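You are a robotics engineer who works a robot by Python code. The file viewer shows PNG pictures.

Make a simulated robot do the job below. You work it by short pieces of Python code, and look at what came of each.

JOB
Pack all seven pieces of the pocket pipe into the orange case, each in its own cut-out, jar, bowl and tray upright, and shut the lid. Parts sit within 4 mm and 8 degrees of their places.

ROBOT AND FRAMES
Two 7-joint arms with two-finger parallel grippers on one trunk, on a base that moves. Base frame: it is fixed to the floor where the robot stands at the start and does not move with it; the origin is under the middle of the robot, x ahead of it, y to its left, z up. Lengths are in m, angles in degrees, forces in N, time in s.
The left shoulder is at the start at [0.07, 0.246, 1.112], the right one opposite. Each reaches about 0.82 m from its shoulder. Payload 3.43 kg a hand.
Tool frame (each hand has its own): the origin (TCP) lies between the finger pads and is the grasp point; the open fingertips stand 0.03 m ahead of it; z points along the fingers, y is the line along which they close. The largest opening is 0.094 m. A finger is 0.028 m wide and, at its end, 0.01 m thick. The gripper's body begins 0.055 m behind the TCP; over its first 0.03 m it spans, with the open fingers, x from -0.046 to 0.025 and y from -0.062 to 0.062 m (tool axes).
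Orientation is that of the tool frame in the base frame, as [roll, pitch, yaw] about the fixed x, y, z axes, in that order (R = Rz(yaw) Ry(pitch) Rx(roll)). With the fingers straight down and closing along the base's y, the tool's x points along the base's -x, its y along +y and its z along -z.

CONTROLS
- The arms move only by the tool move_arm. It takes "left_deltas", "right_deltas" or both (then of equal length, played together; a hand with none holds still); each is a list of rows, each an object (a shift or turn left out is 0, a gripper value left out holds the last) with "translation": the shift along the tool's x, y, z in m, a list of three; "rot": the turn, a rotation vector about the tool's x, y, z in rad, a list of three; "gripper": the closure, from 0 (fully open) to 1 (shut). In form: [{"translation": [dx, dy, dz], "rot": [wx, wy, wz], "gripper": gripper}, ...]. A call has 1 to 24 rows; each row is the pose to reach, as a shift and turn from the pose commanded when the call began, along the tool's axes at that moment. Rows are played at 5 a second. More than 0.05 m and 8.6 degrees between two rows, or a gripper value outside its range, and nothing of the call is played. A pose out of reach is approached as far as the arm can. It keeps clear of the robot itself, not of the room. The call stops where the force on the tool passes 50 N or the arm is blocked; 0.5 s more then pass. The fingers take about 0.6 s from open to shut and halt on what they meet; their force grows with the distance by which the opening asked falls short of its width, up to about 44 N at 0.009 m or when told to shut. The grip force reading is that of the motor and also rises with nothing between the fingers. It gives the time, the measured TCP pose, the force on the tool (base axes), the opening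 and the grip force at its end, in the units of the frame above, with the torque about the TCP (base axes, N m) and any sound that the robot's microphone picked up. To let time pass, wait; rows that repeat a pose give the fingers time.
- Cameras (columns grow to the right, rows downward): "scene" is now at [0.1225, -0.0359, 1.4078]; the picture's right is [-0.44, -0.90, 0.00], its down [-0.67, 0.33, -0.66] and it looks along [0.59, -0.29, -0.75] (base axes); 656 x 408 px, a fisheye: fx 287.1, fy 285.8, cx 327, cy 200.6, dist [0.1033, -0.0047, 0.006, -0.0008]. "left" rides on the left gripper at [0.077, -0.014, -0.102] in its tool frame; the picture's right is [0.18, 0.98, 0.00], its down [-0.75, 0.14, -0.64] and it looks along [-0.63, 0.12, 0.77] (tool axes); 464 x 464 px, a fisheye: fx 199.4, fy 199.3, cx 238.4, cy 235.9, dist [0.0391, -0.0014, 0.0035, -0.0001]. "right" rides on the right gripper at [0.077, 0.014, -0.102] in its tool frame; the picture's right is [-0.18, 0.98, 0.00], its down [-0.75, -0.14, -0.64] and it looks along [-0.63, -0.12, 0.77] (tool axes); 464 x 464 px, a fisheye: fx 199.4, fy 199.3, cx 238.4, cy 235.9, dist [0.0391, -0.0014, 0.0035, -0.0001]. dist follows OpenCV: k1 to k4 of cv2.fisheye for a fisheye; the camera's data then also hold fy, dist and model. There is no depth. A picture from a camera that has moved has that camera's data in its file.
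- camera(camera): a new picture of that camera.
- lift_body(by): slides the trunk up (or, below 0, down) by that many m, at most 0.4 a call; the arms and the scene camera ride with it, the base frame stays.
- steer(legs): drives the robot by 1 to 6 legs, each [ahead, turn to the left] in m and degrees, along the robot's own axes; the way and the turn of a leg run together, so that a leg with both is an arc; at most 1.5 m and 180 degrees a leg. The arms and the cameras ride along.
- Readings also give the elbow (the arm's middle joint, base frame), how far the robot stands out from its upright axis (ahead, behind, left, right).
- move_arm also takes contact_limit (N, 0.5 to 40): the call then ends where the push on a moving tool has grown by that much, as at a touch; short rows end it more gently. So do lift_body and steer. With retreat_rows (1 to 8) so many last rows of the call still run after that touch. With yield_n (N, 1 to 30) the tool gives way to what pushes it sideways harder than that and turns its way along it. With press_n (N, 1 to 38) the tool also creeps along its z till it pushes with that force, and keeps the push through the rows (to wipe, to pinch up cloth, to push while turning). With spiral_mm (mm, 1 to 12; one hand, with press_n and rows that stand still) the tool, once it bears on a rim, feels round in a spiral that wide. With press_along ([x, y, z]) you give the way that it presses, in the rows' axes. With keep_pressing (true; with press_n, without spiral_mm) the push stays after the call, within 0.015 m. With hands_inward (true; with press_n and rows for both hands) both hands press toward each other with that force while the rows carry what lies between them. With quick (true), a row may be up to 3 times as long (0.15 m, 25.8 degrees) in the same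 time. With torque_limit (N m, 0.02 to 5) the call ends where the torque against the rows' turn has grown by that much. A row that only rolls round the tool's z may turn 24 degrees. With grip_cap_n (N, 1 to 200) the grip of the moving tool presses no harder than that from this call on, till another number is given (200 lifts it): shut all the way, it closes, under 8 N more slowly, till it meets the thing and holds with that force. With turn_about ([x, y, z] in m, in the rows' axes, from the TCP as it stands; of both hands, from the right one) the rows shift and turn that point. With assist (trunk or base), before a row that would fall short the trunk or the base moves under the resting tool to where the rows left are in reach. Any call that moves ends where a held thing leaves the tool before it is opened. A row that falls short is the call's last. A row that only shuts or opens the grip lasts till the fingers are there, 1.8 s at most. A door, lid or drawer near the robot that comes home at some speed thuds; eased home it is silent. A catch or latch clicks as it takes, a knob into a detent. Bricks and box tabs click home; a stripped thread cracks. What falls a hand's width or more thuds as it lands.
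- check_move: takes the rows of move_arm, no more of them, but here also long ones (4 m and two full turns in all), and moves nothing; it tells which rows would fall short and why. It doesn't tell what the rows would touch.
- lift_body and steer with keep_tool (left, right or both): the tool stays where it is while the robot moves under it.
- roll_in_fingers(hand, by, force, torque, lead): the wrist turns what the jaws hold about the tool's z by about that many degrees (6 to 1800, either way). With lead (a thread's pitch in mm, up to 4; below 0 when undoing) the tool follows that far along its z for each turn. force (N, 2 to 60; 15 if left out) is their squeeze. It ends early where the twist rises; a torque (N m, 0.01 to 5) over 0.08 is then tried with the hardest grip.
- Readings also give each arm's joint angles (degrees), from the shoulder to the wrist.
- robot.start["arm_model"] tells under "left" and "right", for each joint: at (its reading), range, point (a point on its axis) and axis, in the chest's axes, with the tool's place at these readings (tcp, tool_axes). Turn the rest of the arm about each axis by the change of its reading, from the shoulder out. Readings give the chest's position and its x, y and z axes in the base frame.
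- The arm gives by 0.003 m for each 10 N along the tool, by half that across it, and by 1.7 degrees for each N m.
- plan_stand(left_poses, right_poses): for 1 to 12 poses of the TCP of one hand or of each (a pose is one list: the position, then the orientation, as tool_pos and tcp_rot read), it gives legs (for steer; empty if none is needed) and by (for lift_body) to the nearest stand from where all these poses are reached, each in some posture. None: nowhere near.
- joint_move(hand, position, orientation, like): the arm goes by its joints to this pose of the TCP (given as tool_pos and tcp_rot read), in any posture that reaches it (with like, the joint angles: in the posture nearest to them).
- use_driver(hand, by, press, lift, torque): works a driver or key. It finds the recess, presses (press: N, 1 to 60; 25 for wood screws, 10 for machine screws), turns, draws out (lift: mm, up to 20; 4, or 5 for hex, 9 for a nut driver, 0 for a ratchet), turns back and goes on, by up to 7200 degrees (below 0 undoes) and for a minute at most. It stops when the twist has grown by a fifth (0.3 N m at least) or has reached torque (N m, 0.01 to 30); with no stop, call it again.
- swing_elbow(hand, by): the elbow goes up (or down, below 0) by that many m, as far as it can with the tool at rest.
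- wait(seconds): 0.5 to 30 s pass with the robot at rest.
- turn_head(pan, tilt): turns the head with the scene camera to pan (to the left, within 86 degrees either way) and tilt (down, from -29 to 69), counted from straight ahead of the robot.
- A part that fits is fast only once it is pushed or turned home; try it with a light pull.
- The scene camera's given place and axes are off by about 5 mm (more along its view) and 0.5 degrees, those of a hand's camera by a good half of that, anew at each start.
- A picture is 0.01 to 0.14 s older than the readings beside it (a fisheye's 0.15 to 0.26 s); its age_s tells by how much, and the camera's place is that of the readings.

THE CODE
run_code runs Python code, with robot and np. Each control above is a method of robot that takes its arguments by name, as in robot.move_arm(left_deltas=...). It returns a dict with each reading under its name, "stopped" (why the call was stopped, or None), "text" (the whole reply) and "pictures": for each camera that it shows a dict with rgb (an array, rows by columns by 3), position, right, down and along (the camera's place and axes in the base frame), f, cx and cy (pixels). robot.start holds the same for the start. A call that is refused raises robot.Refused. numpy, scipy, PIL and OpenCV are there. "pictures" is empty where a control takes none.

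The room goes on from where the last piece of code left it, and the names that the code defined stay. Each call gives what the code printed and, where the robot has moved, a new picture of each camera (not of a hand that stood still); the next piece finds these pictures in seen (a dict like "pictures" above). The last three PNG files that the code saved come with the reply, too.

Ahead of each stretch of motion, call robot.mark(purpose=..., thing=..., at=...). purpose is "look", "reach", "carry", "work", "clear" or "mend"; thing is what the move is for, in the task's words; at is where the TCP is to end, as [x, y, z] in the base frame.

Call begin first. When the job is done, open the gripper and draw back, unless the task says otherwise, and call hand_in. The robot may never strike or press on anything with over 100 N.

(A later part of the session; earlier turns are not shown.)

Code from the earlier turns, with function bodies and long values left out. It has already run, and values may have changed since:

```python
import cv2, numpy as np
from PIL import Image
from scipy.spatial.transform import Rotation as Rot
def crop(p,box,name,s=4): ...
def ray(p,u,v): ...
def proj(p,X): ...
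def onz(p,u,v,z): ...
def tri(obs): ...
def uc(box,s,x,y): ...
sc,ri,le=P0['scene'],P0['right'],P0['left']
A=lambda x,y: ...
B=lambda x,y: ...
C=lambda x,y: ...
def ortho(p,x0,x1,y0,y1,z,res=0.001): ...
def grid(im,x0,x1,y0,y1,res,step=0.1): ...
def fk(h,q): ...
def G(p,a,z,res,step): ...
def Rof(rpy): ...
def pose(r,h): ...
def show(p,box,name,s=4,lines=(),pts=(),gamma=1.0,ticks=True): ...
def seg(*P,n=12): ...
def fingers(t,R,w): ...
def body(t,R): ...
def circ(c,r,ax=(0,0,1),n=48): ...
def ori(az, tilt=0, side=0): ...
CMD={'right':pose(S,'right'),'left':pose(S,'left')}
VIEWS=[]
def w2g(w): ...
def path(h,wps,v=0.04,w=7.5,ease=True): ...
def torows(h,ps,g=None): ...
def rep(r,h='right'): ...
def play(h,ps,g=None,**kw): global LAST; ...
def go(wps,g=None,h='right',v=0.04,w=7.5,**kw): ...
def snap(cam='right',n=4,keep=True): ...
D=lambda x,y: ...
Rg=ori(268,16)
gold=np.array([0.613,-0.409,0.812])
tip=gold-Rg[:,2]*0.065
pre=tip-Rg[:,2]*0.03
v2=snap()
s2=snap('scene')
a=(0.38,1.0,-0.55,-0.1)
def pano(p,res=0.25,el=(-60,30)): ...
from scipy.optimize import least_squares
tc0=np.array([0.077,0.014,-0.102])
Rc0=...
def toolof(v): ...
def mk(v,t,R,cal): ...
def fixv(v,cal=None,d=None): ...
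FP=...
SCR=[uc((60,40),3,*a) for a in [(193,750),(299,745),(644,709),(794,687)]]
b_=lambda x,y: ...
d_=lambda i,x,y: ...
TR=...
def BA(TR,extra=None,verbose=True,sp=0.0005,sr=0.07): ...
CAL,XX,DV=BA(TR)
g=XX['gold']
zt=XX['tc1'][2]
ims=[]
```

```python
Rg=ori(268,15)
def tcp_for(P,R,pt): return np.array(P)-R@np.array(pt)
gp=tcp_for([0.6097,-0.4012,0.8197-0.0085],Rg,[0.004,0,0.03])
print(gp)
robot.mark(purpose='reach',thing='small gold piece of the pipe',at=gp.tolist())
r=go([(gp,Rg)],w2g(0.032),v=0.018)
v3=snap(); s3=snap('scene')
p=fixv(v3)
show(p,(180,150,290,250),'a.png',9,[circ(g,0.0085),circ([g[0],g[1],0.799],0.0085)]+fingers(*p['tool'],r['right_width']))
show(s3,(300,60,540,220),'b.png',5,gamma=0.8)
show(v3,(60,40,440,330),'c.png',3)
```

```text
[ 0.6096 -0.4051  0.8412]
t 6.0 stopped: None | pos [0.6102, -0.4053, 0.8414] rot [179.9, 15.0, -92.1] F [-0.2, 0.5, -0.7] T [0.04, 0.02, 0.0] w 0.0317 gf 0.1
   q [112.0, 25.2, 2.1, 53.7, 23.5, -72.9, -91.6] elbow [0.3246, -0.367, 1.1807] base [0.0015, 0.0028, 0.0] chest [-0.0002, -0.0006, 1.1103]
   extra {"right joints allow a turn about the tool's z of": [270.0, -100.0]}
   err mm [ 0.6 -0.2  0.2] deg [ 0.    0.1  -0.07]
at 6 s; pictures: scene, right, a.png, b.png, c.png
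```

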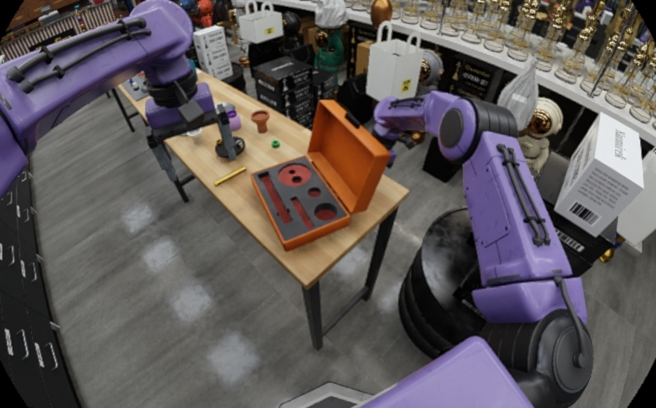

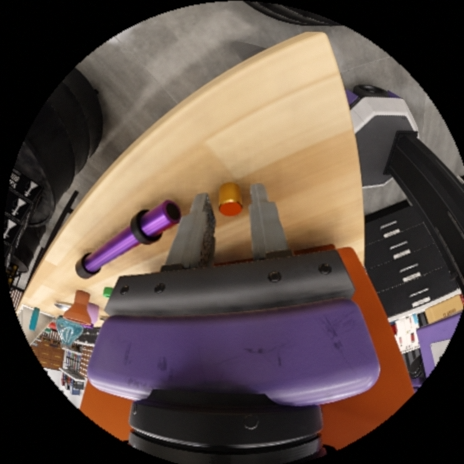

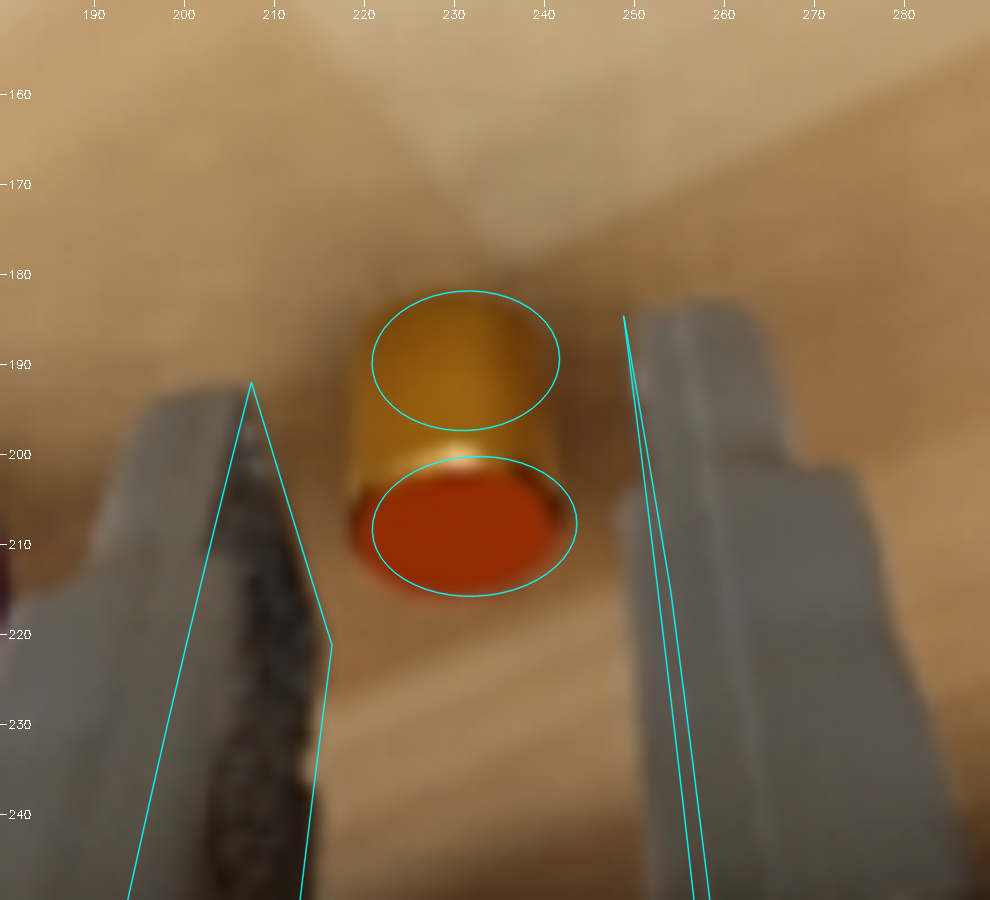

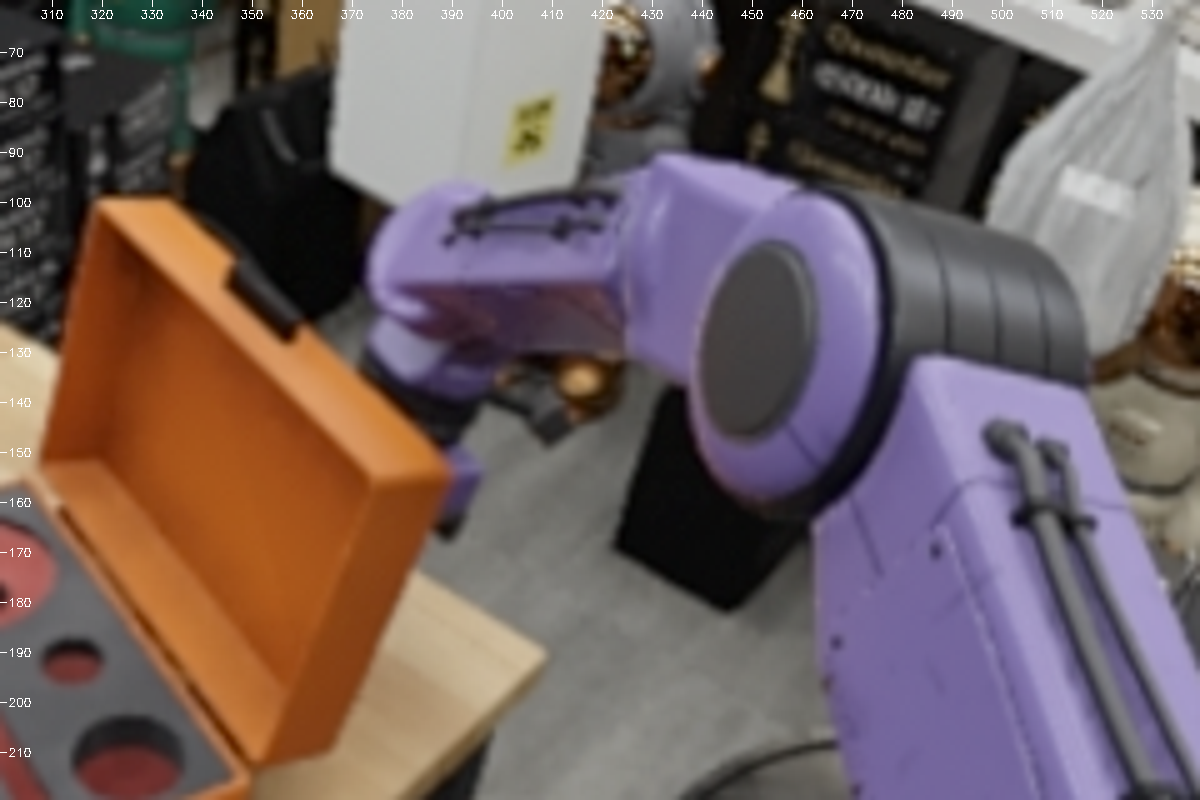

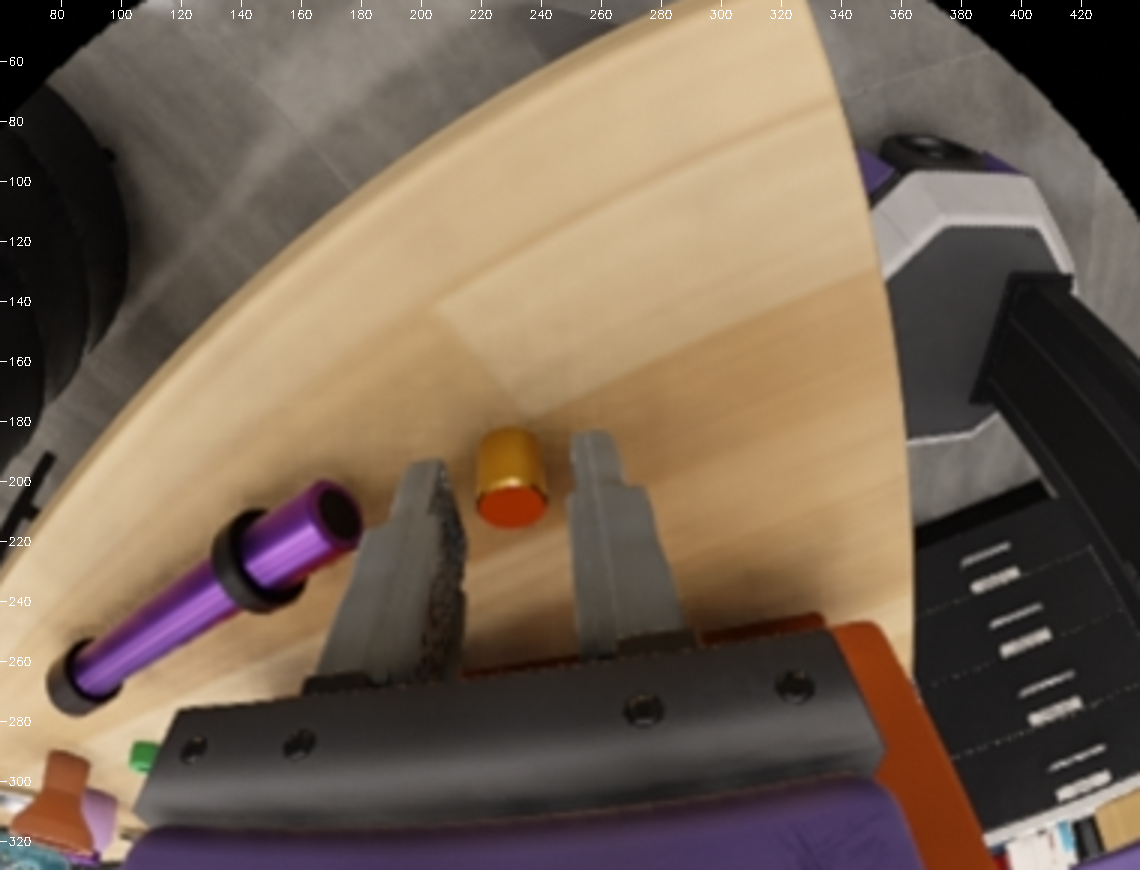

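```python
r=play('right',[CMD['right']],1.0,grip_cap_n=20)
def boxpts(lo,hi,st=0.008):
    ax=[np.linspace(a,b,max(2,int((b-a)/st)+1)) for a,b in zip(lo,hi)]
    return np.stack(np.meshgrid(*ax),-1).reshape(-1,3)
def handpts(w):
    P=[boxpts([-.014,w/2,-.055],[.014,w/2+.016,.012]),boxpts([-.014,-w/2-.016,-.055],[.014,-w/2,.012]),
       boxpts([-.014,w/2,.012],[.014,w/2+.01,.03]),boxpts([-.014,-w/2-.01,.012],[.014,-w/2,.03]),
       boxpts([-.025,-.055,-.105],[.025,.055,-.055]),boxpts([-.046,-.03,-.115],[0,.03,-.055]),boxpts([.04,-.005,-.135],[.1,.035,-.085])]
    P+=[circ([0,0,z],0.045,n=24) for z in np.arange(-.235,-.1,.012)]
    return np.vstack(P)
def sdbox(P,c,R,hs):
    q=np.abs((P-c)@R)-hs; return np.linalg.norm(np.maximum(q,0),axis=1)+np.minimum(q.max(1),0)
Rl_=Rot.from_euler('x',14,degrees=True).as_matrix()
OBS={'lid':(np.array([0.637,-0.333,0.926]),Rl_,np.array([0.138,0.024,0.096]))}
def clear(ps,w,held=None,obs=None):
    H=handpts(w)
    if held is not None: H=np.vstack([H,held])
    for n,o in (obs or OBS).items():
        print(n,[int(sdbox(H@R.T+t,*o).min()*1000) for t,R in ps])
t0,R0=CMD['right']
wps=[(t0-R0[:,2]*0.14,R0),([0.600,-0.435,1.085],ori(245,15)),([0.612,-0.335,1.11],ori(218,15)),([0.66,-0.24,1.06],ori(192,15)),([0.715,-0.214,0.945],ori(180,15))]
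ps=path('right',wps)
clear(ps,0.017,boxpts([0,-.009,.02],[.016,.009,.047]))
print(len(ps),robot.check_move(right_deltas=torows('right',ps+[(np.array([0.722,-0.214,0.872]),ori(180,15))]))['text'])
vg=snap(keep=False); show(vg,(180,150,290,250),'a.png',9)
```

```text
t 7.2 stopped: None | pos [0.6102, -0.4053, 0.8404] rot [179.9, 15.0, -92.1] F [0.0, 1.2, -0.1] T [0.0, -0.01, 0.01] w 0.0167 gf 16.8
   q [111.9, 25.3, 2.2, 53.7, 23.5, -72.9, -91.7] elbow [0.3254, -0.3709, 1.1821] base [0.0015, 0.0028, 0.0] chest [-0.0003, -0.0007, 1.1103]
   extra {'left_mean force': [-0.01, -0.08, -0.15], 'right_mean force': [-0.01, 0.31, 0.13], "right joints allow a turn about the tool's z of": [270.0, -100.0]}
   err mm [ 0.6 -0.2 -0.8] deg [ 0.    0.1  -0.07]
lid [23, 27, 28, 40, 41, 38, 48, 45, 41, 38, 35, 38, 55, 68, 74, 61, 57, 53]
18 every row is in reach
at 7 s; pictures: scene, right, a.png
```

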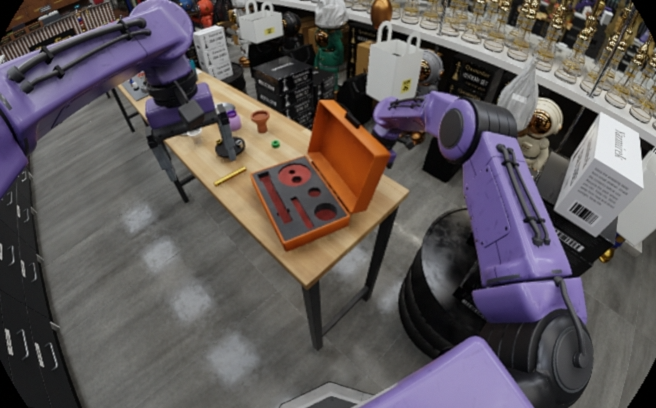

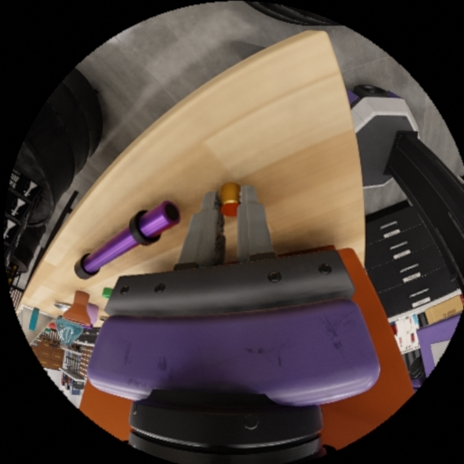

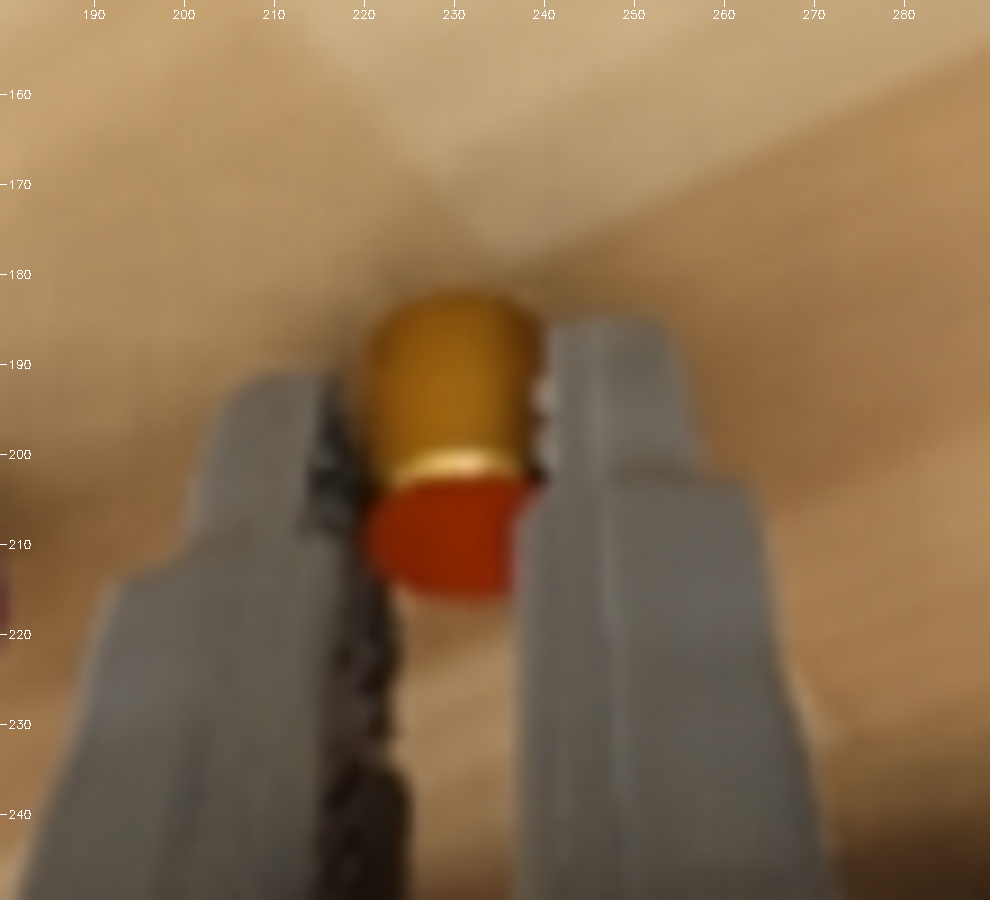

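```python
robot.mark(purpose='carry',thing='small gold piece of the pipe',at=[0.72,-0.216,0.872])
r=play('right',ps)
v4=snap(); s4=snap('scene')
show(v4,(110,20,370,280),'a.png',4,gamma=0.8)
show(v4,(0,180,464,464),'b.png',3)
```

```text
t 11.3 stopped: None | pos [0.7172, -0.2135, 0.9456] rot [179.6, 15.1, -180.0] F [-0.5, 0.2, -0.6] T [0.01, 0.02, -0.04] w 0.0167 gf 16.5
   q [115.6, -9.1, -12.6, 45.8, 35.3, -65.8, 14.5] elbow [0.3386, -0.2078, 1.2096] base [0.0015, 0.0028, 0.0] chest [-0.0, -0.0008, 1.1108]
   extra {"right joints allow a turn about the tool's z of": [160.0, -200.0]}
   err mm [2.2 0.5 0.6] deg [ 0.39 -0.1   0.1 ]
at 11 s; pictures: scene, right, a.png, b.png
```

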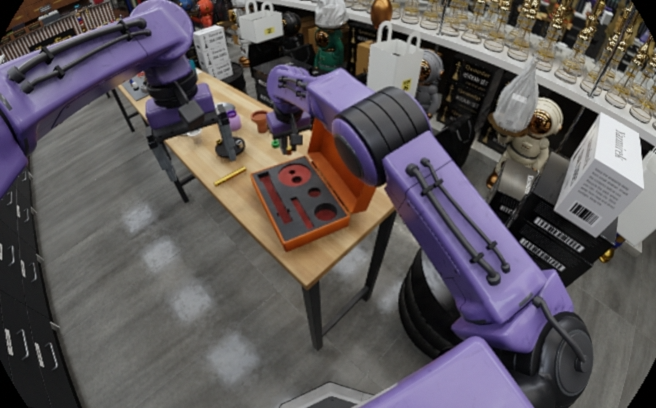

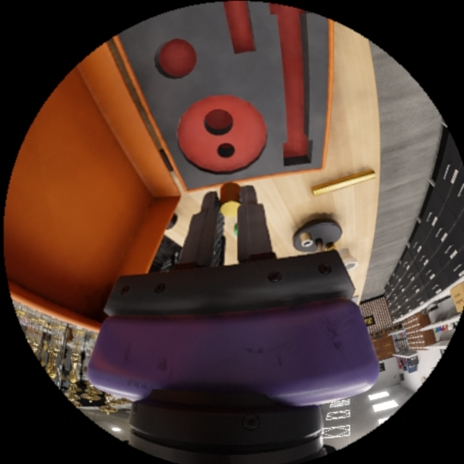

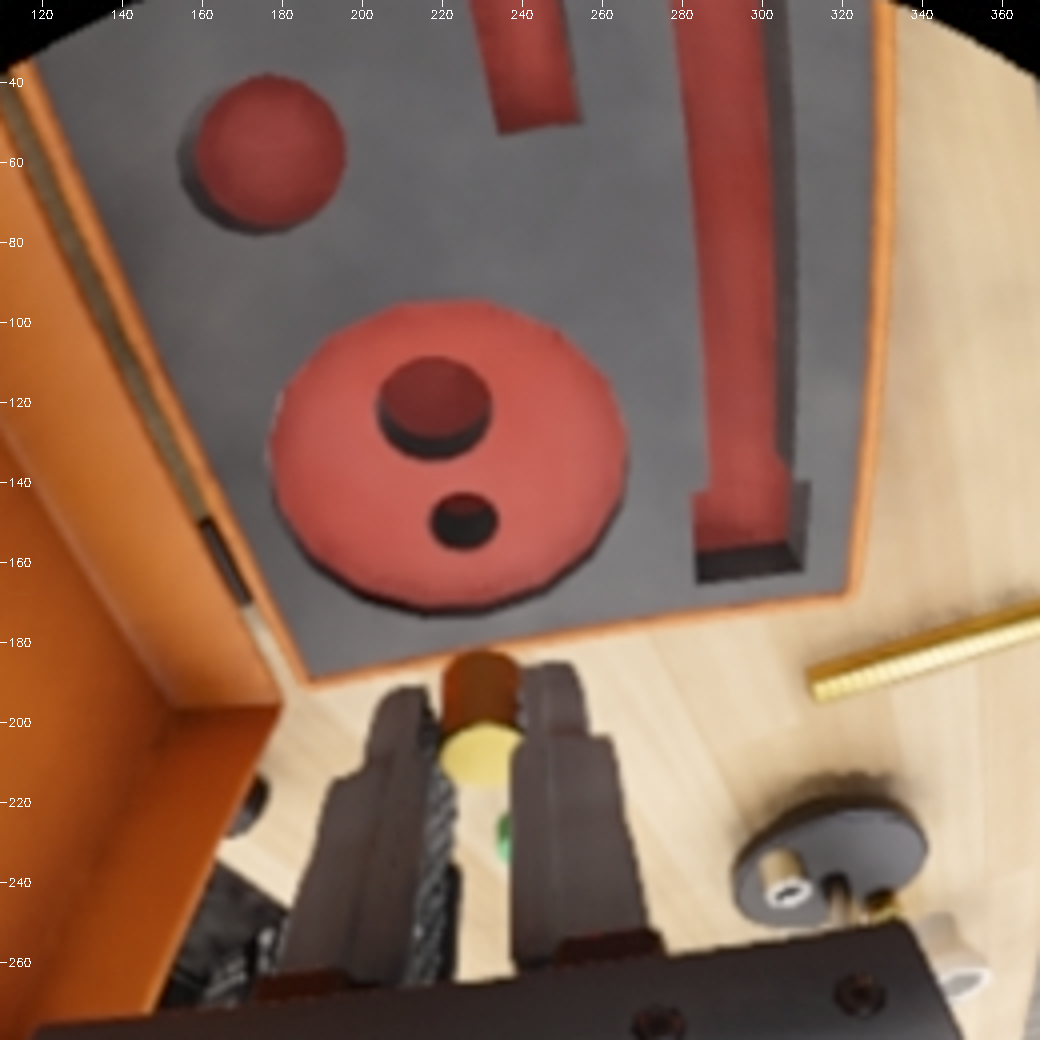

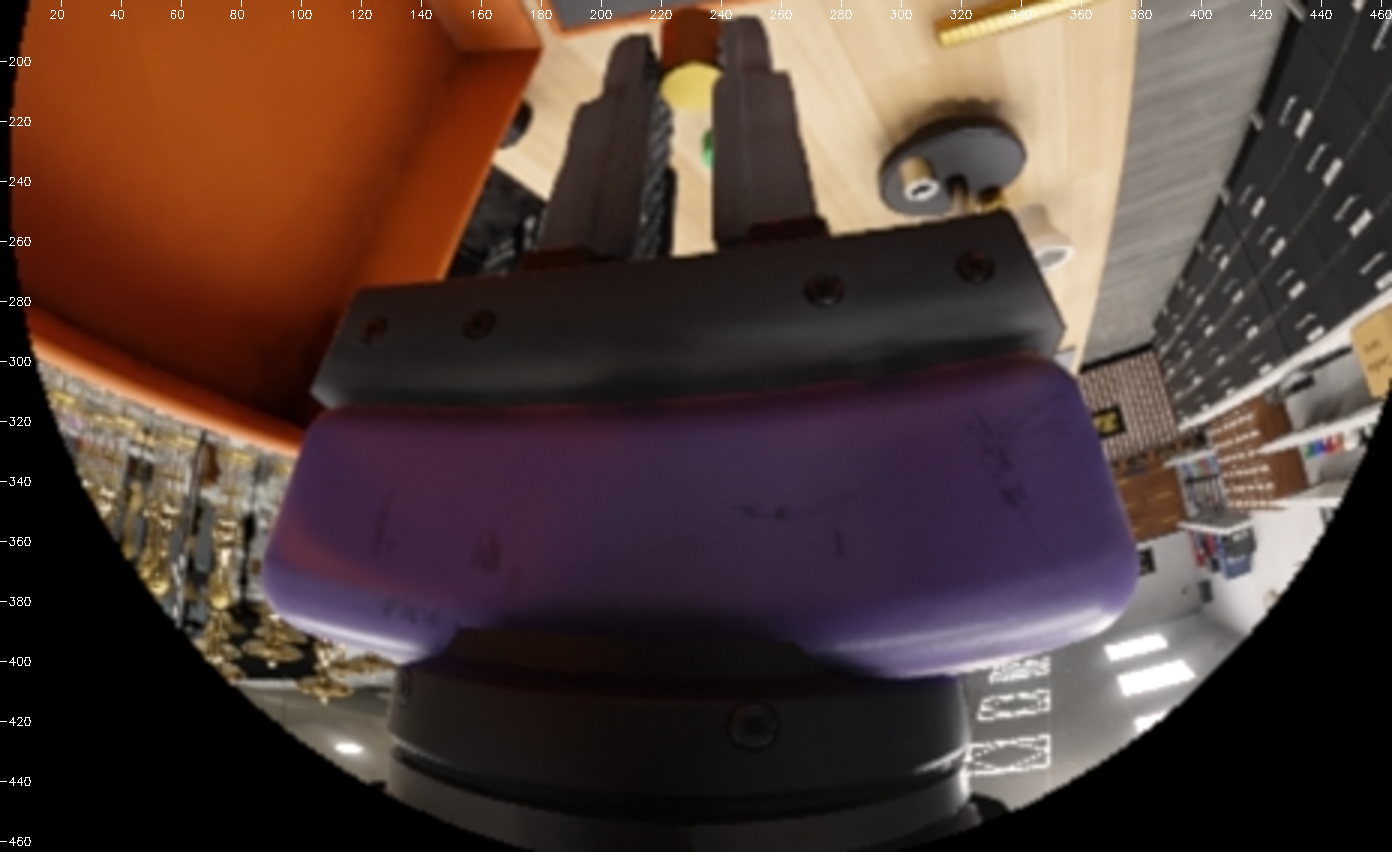

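```python
def toolof(v):
    Rc=Rot.from_matrix(np.array([v['right'],v['down'],v['along']]).T).as_matrix(); R=Rc@Rc0.T
    t=v['position']-R@tc0; t2,R2=pose(v['reading'],'right')
    return (t+t2)/2,Rot.from_matrix([R,R2]).mean().as_matrix()
for v in VIEWS+[vg]:
    t,R=pose(v['reading'],'right'); print(R.T@(v['position']-t)-tc0, toolof(v)[0], t)
p=fixv(v4)
a=(0.57,0.86,-0.32,0.02)
Image.fromarray(grid(ortho(p,*a,0.838,0.0003),*a,0.0003,0.05)).save('a.png')
show(v4,(195,100,255,165),'b.png',14,gamma=0.8)
show(ri,(310,165,380,245),'c.png',12,gamma=0.8)
```

```text
[-0.0009 -0.0011  0.001 ] [ 0.4157 -0.3765  1.0705] [ 0.4152 -0.3759  1.071 ]
[0.0019 0.0008 0.0001] [ 0.5759 -0.4749  1.0458] [ 0.5769 -0.4745  1.046 ]
[0.0001 0.0008 0.0007] [ 0.6132 -0.4353  0.9033] [ 0.6136 -0.4354  0.9036]
[ 0.0009 -0.0002  0.0004] [ 0.6103 -0.4056  0.8412] [ 0.6102 -0.4053  0.8414]
[0.0008 0.0006 0.0004] [ 0.717  -0.2131  0.9455] [ 0.7172 -0.2135  0.9456]
[0.0016 0.0023 0.0014] [ 0.6089 -0.4057  0.8397] [ 0.6102 -0.4053  0.8404]
at 11 s; pictures: a.png, b.png, c.png
```

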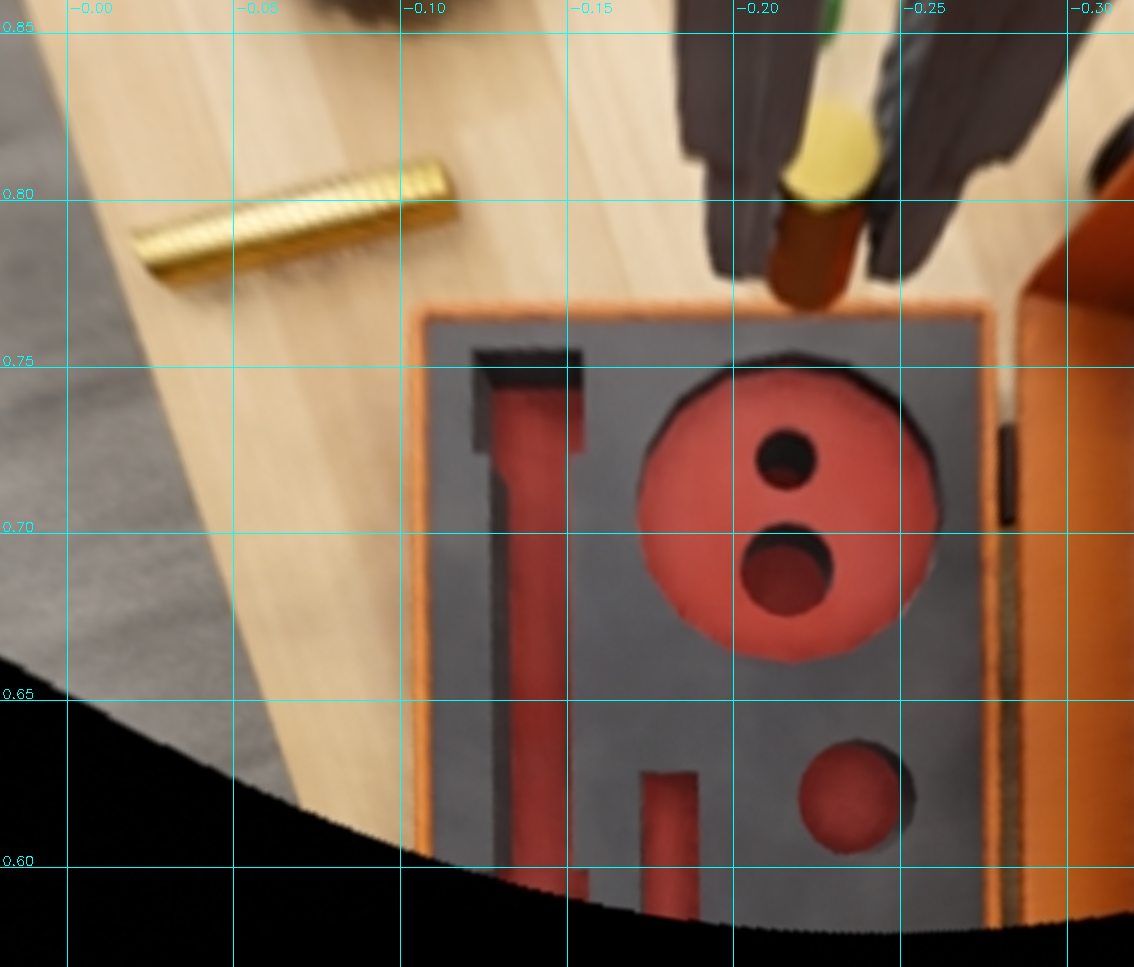

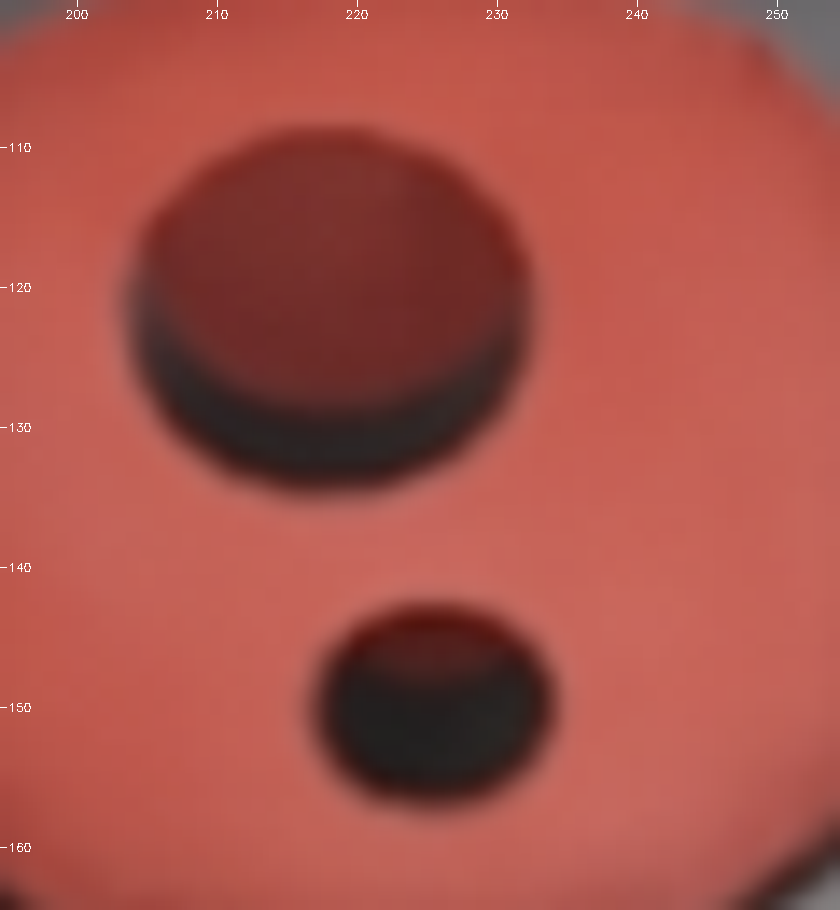

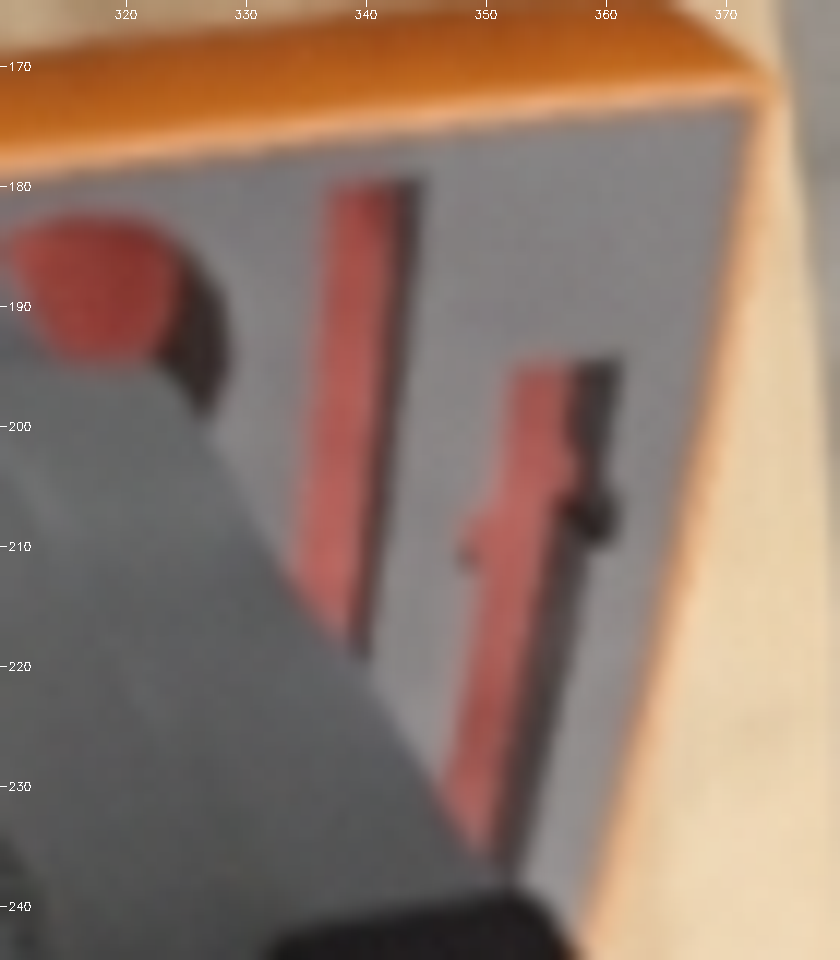

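```python
def toolof(v,w=0.7):
    Rc=Rot.from_matrix(np.array([v['right'],v['down'],v['along']]).T).as_matrix(); R=Rc@Rc0.T
    t=v['position']-R@tc0; t2,R2=pose(v['reading'],'right')
    return (1-w)*t+w*t2,Rot.from_matrix([R,R2]).mean([1-w,w]).as_matrix()
r=go([([0.7207,-0.2168,0.9005],ori(180,15))],v=0.02)
v5=snap()
p=fixv(v5)
a=(0.57,0.86,-0.32,0.02)
Image.fromarray(grid(ortho(p,*a,0.838,0.0003),*a,0.0003,0.05)).save('a.png')
show(v5,(80,0,400,280),'b.png',4,gamma=0.8)
```

```text
t 12.6 stopped: None | pos [0.7209, -0.2179, 0.9019] rot [179.9, 15.1, 179.6] F [0.7, 0.1, 0.4] T [-0.03, 0.01, 0.02] w 0.0167 gf 16.3
   q [109.7, -8.3, -13.0, 42.8, 34.1, -62.3, 13.8] elbow [0.3508, -0.2099, 1.1805] base [0.0015, 0.0028, 0.0] chest [-0.0003, -0.0007, 1.1108]
   extra {"right joints allow a turn about the tool's z of": [160.0, -200.0]}
   err mm [ 0.2 -1.1  1.4] deg [ 0.1  -0.1  -0.37]
at 13 s; pictures: scene, right, a.png, b.png
```

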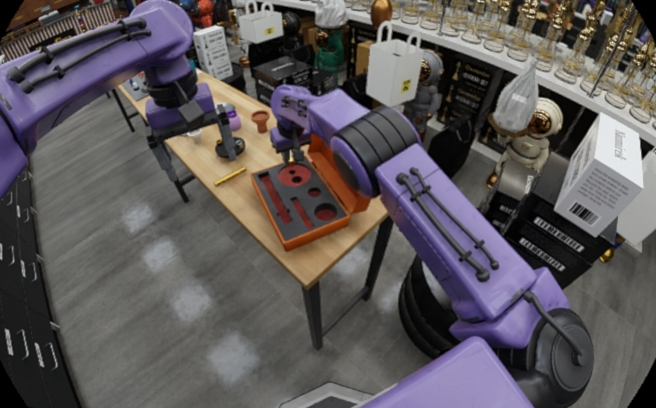

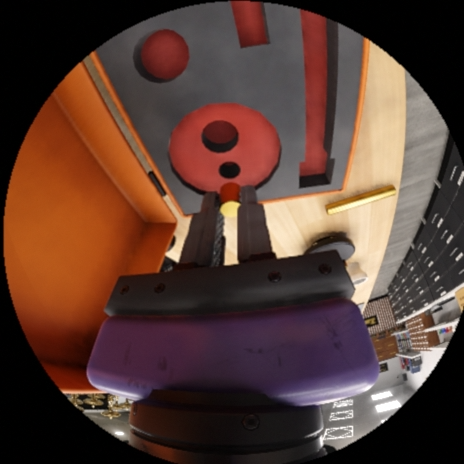

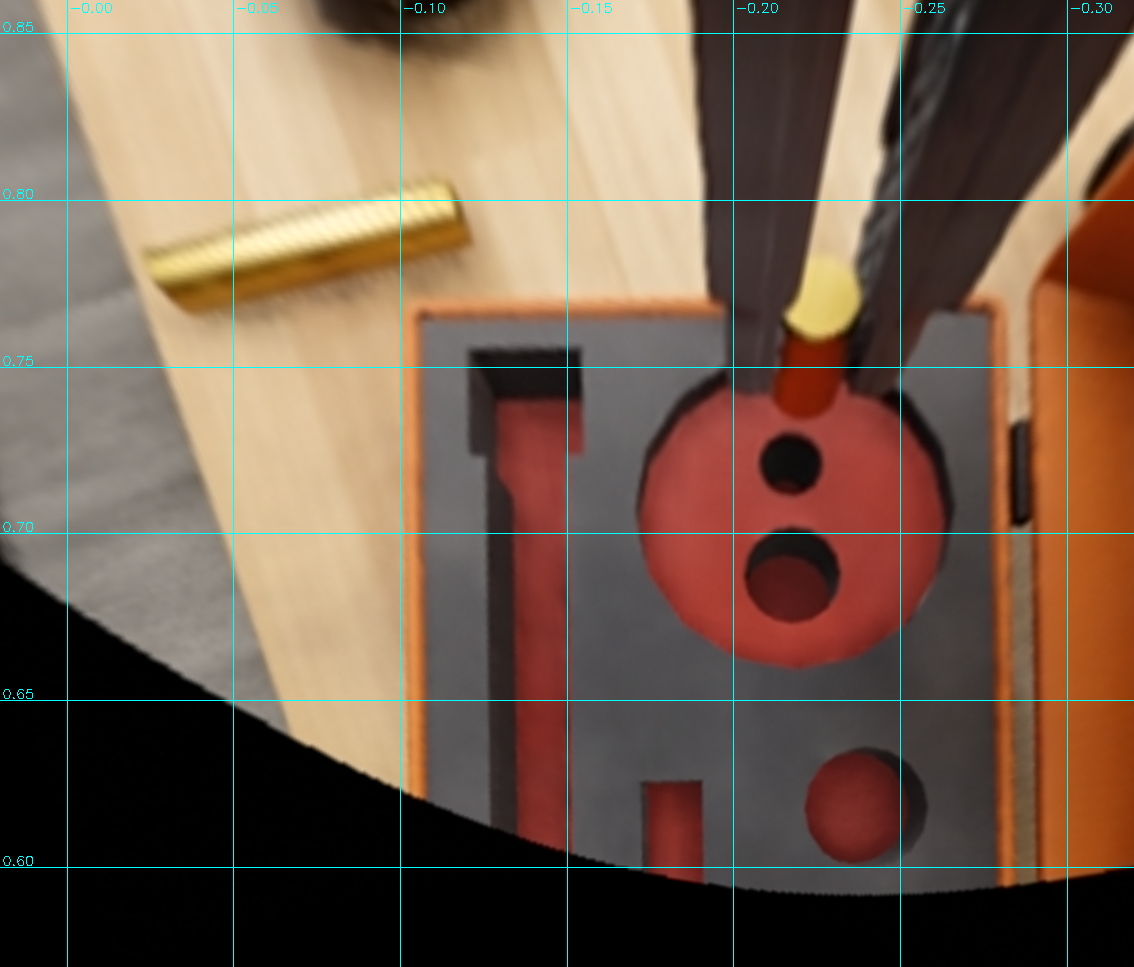

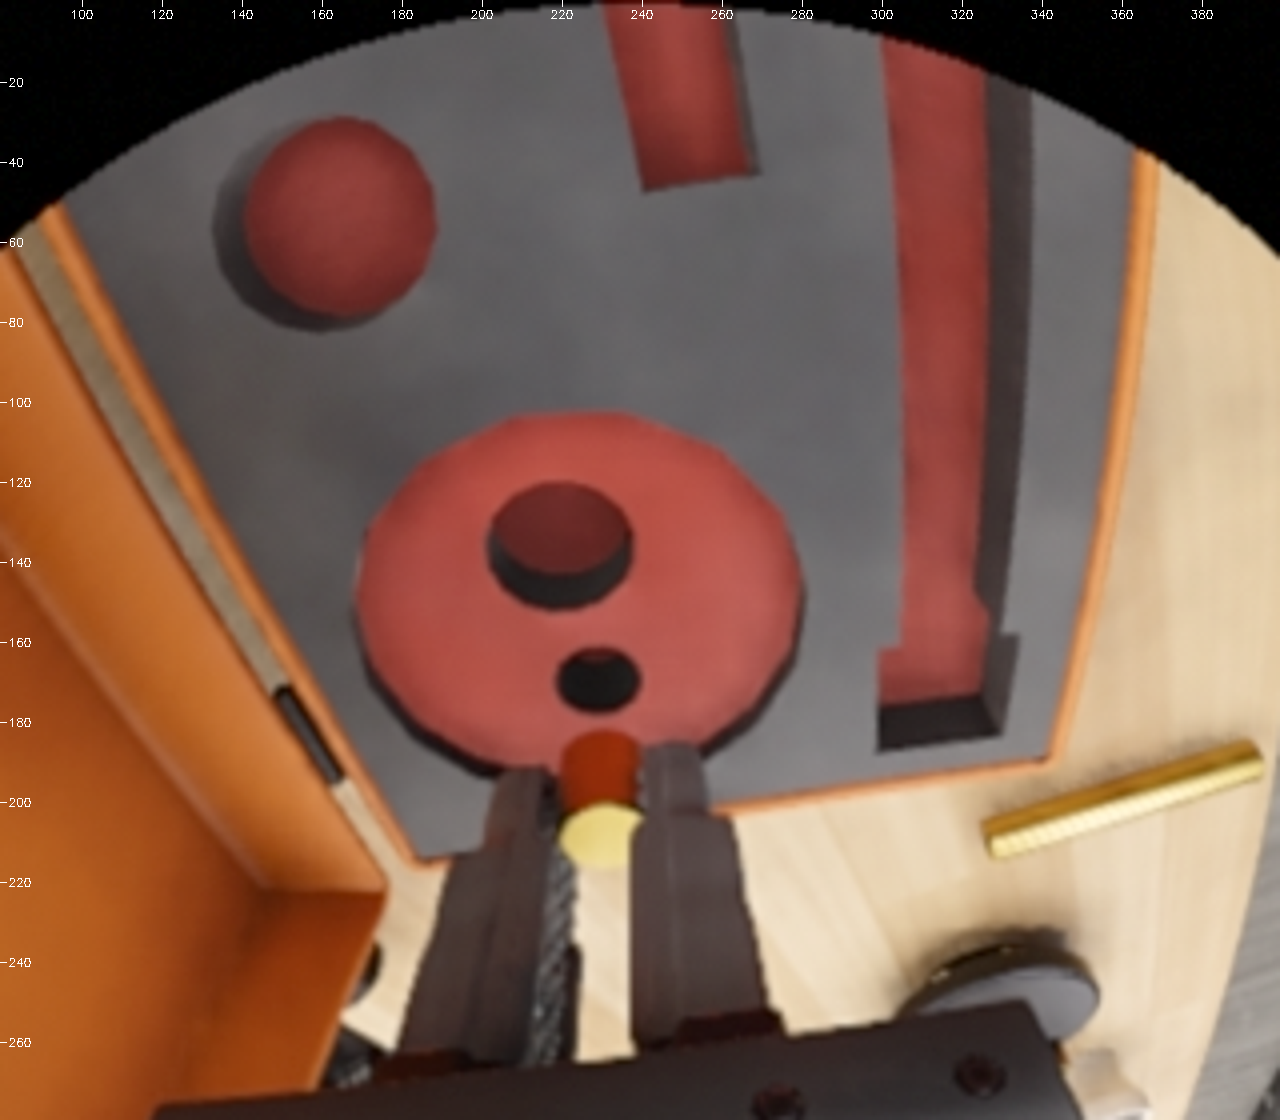

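```python
print(v4['position'],v5['position'],toolof(v5,0)[0],toolof(v5,1)[0])
def o2p(p,x1,y1,res,z):
    return lambda c,r_: tuple(proj(p,[x1-r_*res,y1-c*res,z]))
def add(i,f,d):
    for k,v in d.items():
        TR.setdefault(k,[]); TR[k]=[o for o in TR[k] if o[0]!=i]+[(i,)+tuple(f(*v))]
CAL0=CAL.copy()
p4o=mk(v4,*toolof(v4,0.5),CAL0); p5o=fixv(v5,CAL0)
add(4,o2p(p4o,.86,.02,.0003,.838),dict(f_hubFL=(472,349),f_hubFR=(584,349),f_hubNL=(473,454),f_hubNR=(584,453),f_s2FL=(640,772),f_s2FR=(699,771),f_bowl=(857,797),r_small=(786,459.5),r_big=(787,570),f_notchFR=(588,871),cFL=(420,313)))
add(5,o2p(p5o,.86,.02,.0003,.838),dict(f_hubFL=(468,348),f_hubFR=(582,347),f_hubNL=(469,457),f_hubNR=(583,455),f_s2FL=(641,781),f_s2FR=(702,780),f_bowl=(866,805),r_small=(791,463.5),r_big=(792,574.5)))
del TR['cFL']
add('L0',o2p(le,.86,.03,.0005,.829),dict(f_s2FL=(419,471),f_s2FR=(454,470),f_s2NL=(423,703),f_s2NR=(458,702),f_stNL=(329,620),f_stNR=(378,619),f_bowl=(558,487),r_big=(506,344),f_jar=(552,640)))
fs=o2p(sc,.86,.03,.0005,.829)
add('S0',lambda c,r_:fs(c-740,r_),dict(f_hubFL=(1043,192),f_hubFR=(1111,191),f_s2FL=(1150,455),f_s2FR=(1186,454),f_s2NL=(1154,688),f_s2NR=(1190,687),f_stNL=(1061,605),f_stNR=(1109,604),f_bowl=(1288,471),r_small=(1238,262),r_big=(1239,335),f_jar=(1283,624)))
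add(0,lambda x,y:uc((310,165),12,x,y),dict(f_s2NL=(425,176),f_s2NR=(328,183),f_stNL=(625,355),f_stNR=(510,360),f_notchFR=(457,572)))
add('S0',lambda x,y:uc((110,60),4,x,y),dict(tc1=(1195,522),tc2=(789,903),lidtb=(1120,378),lidrim=(1058,385)))
add('L0',lambda x,y:uc((0,50),4,x,y),dict(tc2=(772,14)))
add(3,lambda x,y:uc((60,40),3,x,y),dict(wood1=(435,304),stemend=(337,512)))
add(3,lambda x,y:uc((180,150),9,x,y),dict(gold=(456,529)))
OTH={'S0':(sc,0.006,0.5),'L0':(le,0.0035,0.35)}
from scipy.sparse import lil_matrix
def BA(verbose=True,sp=0.0006,sr=0.1):
    names=[n for n in TR if len(TR[n])>1]
    ids=sorted({o[0] for n in names for o in TR[n]},key=str); nv=len(ids); ix={k:j for j,k in enumerate(ids)}
    def view(k,cal,d):
        if isinstance(k,str):
            p=dict(OTH[k][0]); Q=Rot.from_rotvec(d[3:]).as_matrix(); p['position']=p['position']+d[:3]
            for a in('right','down','along'): p[a]=Q@p[a]
            return p
        t,R=TT[k]; return mk(VIEWS[k],t+d[:3],Rot.from_rotvec(d[3:]).as_matrix()@R,cal)
    TT={k:toolof(VIEWS[k]) for k in ids if not isinstance(k,str)}
    sg=np.array([[OTH[k][1]]*3+[np.radians(OTH[k][2])]*3 if isinstance(k,str) else [sp]*3+[np.radians(sr)]*3 for k in ids])
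    X0=[tri([(view(i,CAL0,np.zeros(6)),u,v) for i,u,v in TR[n]])[0] for n in names]
    ob={k:([j for j,n in enumerate(names) for o in TR[n] if o[0]==k],np.array([o[1:] for n in names for o in TR[n] if o[0]==k])) for k in ids}
    groups=[[j for j,n in enumerate(names) if n.startswith(pre)] for pre in ('f_','r_',('tc','wood','t_'))]
    FPp=np.array([a[0] for a in FP]); FPu=np.array([a[1] for a in FP])
    def res(x):
        cal=x[:6]; ex=x[6:13]; d=x[13:13+6*nv].reshape(nv,6); X=x[13+6*nv:].reshape(-1,3); out=[]
        for k in ids: out.append(((proj(view(k,cal,d[ix[k]]),X[ob[k][0]])-ob[k][1])/0.35).ravel())
        pt=mk(VIEWS[0],np.zeros(3),np.eye(3),cal)
        out.append(((proj(pt,FPp+np.sign(FPp)*ex[:3])-FPu)/0.8).ravel())
        out.append((proj(pt,[[ex[3],y,ex[4]] for y in [-ex[5],-ex[6],ex[6],ex[5]]])-np.array(SCR)).ravel()/1.5)
        out+=[cal[:3]/0.003,cal[3:]/np.radians(0.35),ex[:3]/0.001,[(ex[3]-0.02)/0.01],(d/sg).ravel()]
        for g_ in groups: out.append((X[g_,2]-X[g_,2].mean())/0.0003)
        return np.concatenate(out)
    x0=np.r_[CAL0,0,0,0,0.024,-0.063,0.039,0.021,np.zeros(6*nv),np.ravel(X0)]
    o=least_squares(res,x0,x_scale=0.001,loss='soft_l1',f_scale=2,max_nfev=40); x=o.x
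    sd=np.sqrt(np.diag(np.linalg.pinv(o.jac.T@o.jac)))
    X=dict(zip(names,x[13+6*nv:].reshape(-1,3))); d=x[13:13+6*nv].reshape(nv,6); SD=dict(zip(names,sd[13+6*nv:].reshape(-1,3)))
    V={k:view(k,x[:6],d[ix[k]]) for k in ids}
    if verbose:
        print('cal mm',x[:3]*1e3,'deg',np.degrees(x[3:6]),'sd',sd[:3]*1e3,np.degrees(sd[3:6]),'ex',x[6:13],'cost',o.cost)
        for n in names:
            if verbose==True or n.startswith(verbose): print(n,X[n],np.round(SD[n]*1e3,1),[round(float(np.linalg.norm(proj(V[i],X[n])-[u,v])),1) for i,u,v in TR[n]])
        for k in ids: print(k,np.round(d[ix[k],:3]*1e3,1),np.round(np.degrees(d[ix[k],3:]),2))
    return x[:6],X,V
CAL,XX,VV=BA()
```

```text
[ 0.6156 -0.1996  1.0235] [ 0.6197 -0.2035  0.9782] [ 0.7207 -0.2176  0.8999] [ 0.7209 -0.2179  0.9019]
cal mm [ 2.2112  5.2228 -5.1987] deg [-0.4079 -0.113  -0.1092] sd [0.7816 0.4832 1.2694] [0.137  0.1486 0.1327] ex [ 0.      0.0012 -0.0001  0.0242 -0.0648  0.0397  0.0218] cost 61.18625815913924
tc1 [ 0.5323 -0.5072  0.7969] [0.7 0.8 1.2] [0.1, 0.4, 0.1, 0.3]
tc2 [ 0.3974 -0.1145  0.7969] [1.1 1.1 1.2] [0.4, 0.2, 0.8, 0.4]
lidtb [ 0.503  -0.3753  1.0042] [0.7 0.6 1.2] [0.2, 0.4, 0.6]
lidrim [ 0.5007 -0.3337  1.014 ] [0.8 0.6 1.2] [0.5, 1.4, 0.7]
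lidbb [ 0.5017 -0.3329  0.8354] [0.7 0.8 1.3] [0.2, 1.2, 0.4]
gold [ 0.6108 -0.4016  0.8204] [0.5 0.8 1.3] [0.6, 0.4, 0.2, 0.5]
wood1 [ 0.617  -0.4478  0.797 ] [0.6 0.7 1.3] [0.5, 1.0, 0.4, 0.4]
stemend [ 0.6594 -0.4051  0.813 ] [1.  1.4 1.8] [0.1, 0.2, 0.2]
f_hubFL [ 0.7536 -0.121   0.8388] [1.5 0.8 1.4] [0.1, 0.1, 0.1]
f_hubFR [ 0.7538 -0.1549  0.8388] [1.5 0.7 1.4] [0.3, 0.2, 0.1]
f_hubNL [ 0.7215 -0.1211  0.8388] [1.3 0.8 1.4] [0.3, 0.2]
f_hubNR [ 0.7219 -0.155   0.8388] [1.3 0.6 1.4] [0.1, 0.1]
f_s2FL [ 0.6248 -0.1719  0.8388] [1.  0.6 1.4] [0.2, 0.2, 0.2, 0.1]
f_s2FR [ 0.6251 -0.1899  0.8387] [1.  0.5 1.4] [0.2, 0.1, 0.4, 0.1]
f_bowl [ 0.6172 -0.2388  0.8388] [1.  0.6 1.4] [0.6, 0.3, 0.4, 0.4]
r_small [ 0.7234 -0.2175  0.8331] [1.8 0.6 2.4] [0.2, 0.2, 0.3]
r_big [ 0.6889 -0.2177  0.833 ] [1.5 0.6 2.4] [0.2, 0.2, 0.4, 0.2]
f_notchFR [ 0.5947 -0.1561  0.8388] [1.  0.7 1.4] [0.0, 0.0]
f_s2NL [ 0.5116 -0.1737  0.8388] [1.  0.8 1.4] [0.3, 0.3, 0.3]
f_s2NR [ 0.5119 -0.1912  0.8388] [1.  0.8 1.4] [0.0, 0.2, 0.1]
f_stNL [ 0.5516 -0.1282  0.8389] [1.1 0.8 1.4] [0.1, 0.2, 0.1]
f_stNR [ 0.5516 -0.1518  0.8388] [1.1 0.8 1.4] [0.3, 0.3, 0.7]
f_jar [ 0.5421 -0.2366  0.8388] [1.1 0.9 1.4] [0.1, 0.2]
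0 [ 0.3 -0.   0.1] [ 0.02 -0.1   0.06]
1 [-0.1 -0.1  0.3] [-0.    0.06 -0.05]
2 [ 0.2 -0.1 -0.1] [-0.    0.01 -0.04]
3 [ 0.   0.2 -0.2] [-0.   -0.01  0.01]
4 [-1.8 -0.3  1.9] [-0.01  0.07  0.1 ]
5 [ 0.6  0.2 -1.9] [-0.01 -0.03 -0.09]
L0 [ 2.7  2.  -0.6] [ 0.1  -0.11  0.23]
S0 [ 6.4  2.4 -4.5] [ 0.16 -0.01 -0.55]
at 13 s; pictures: none, as the robot has not moved
```

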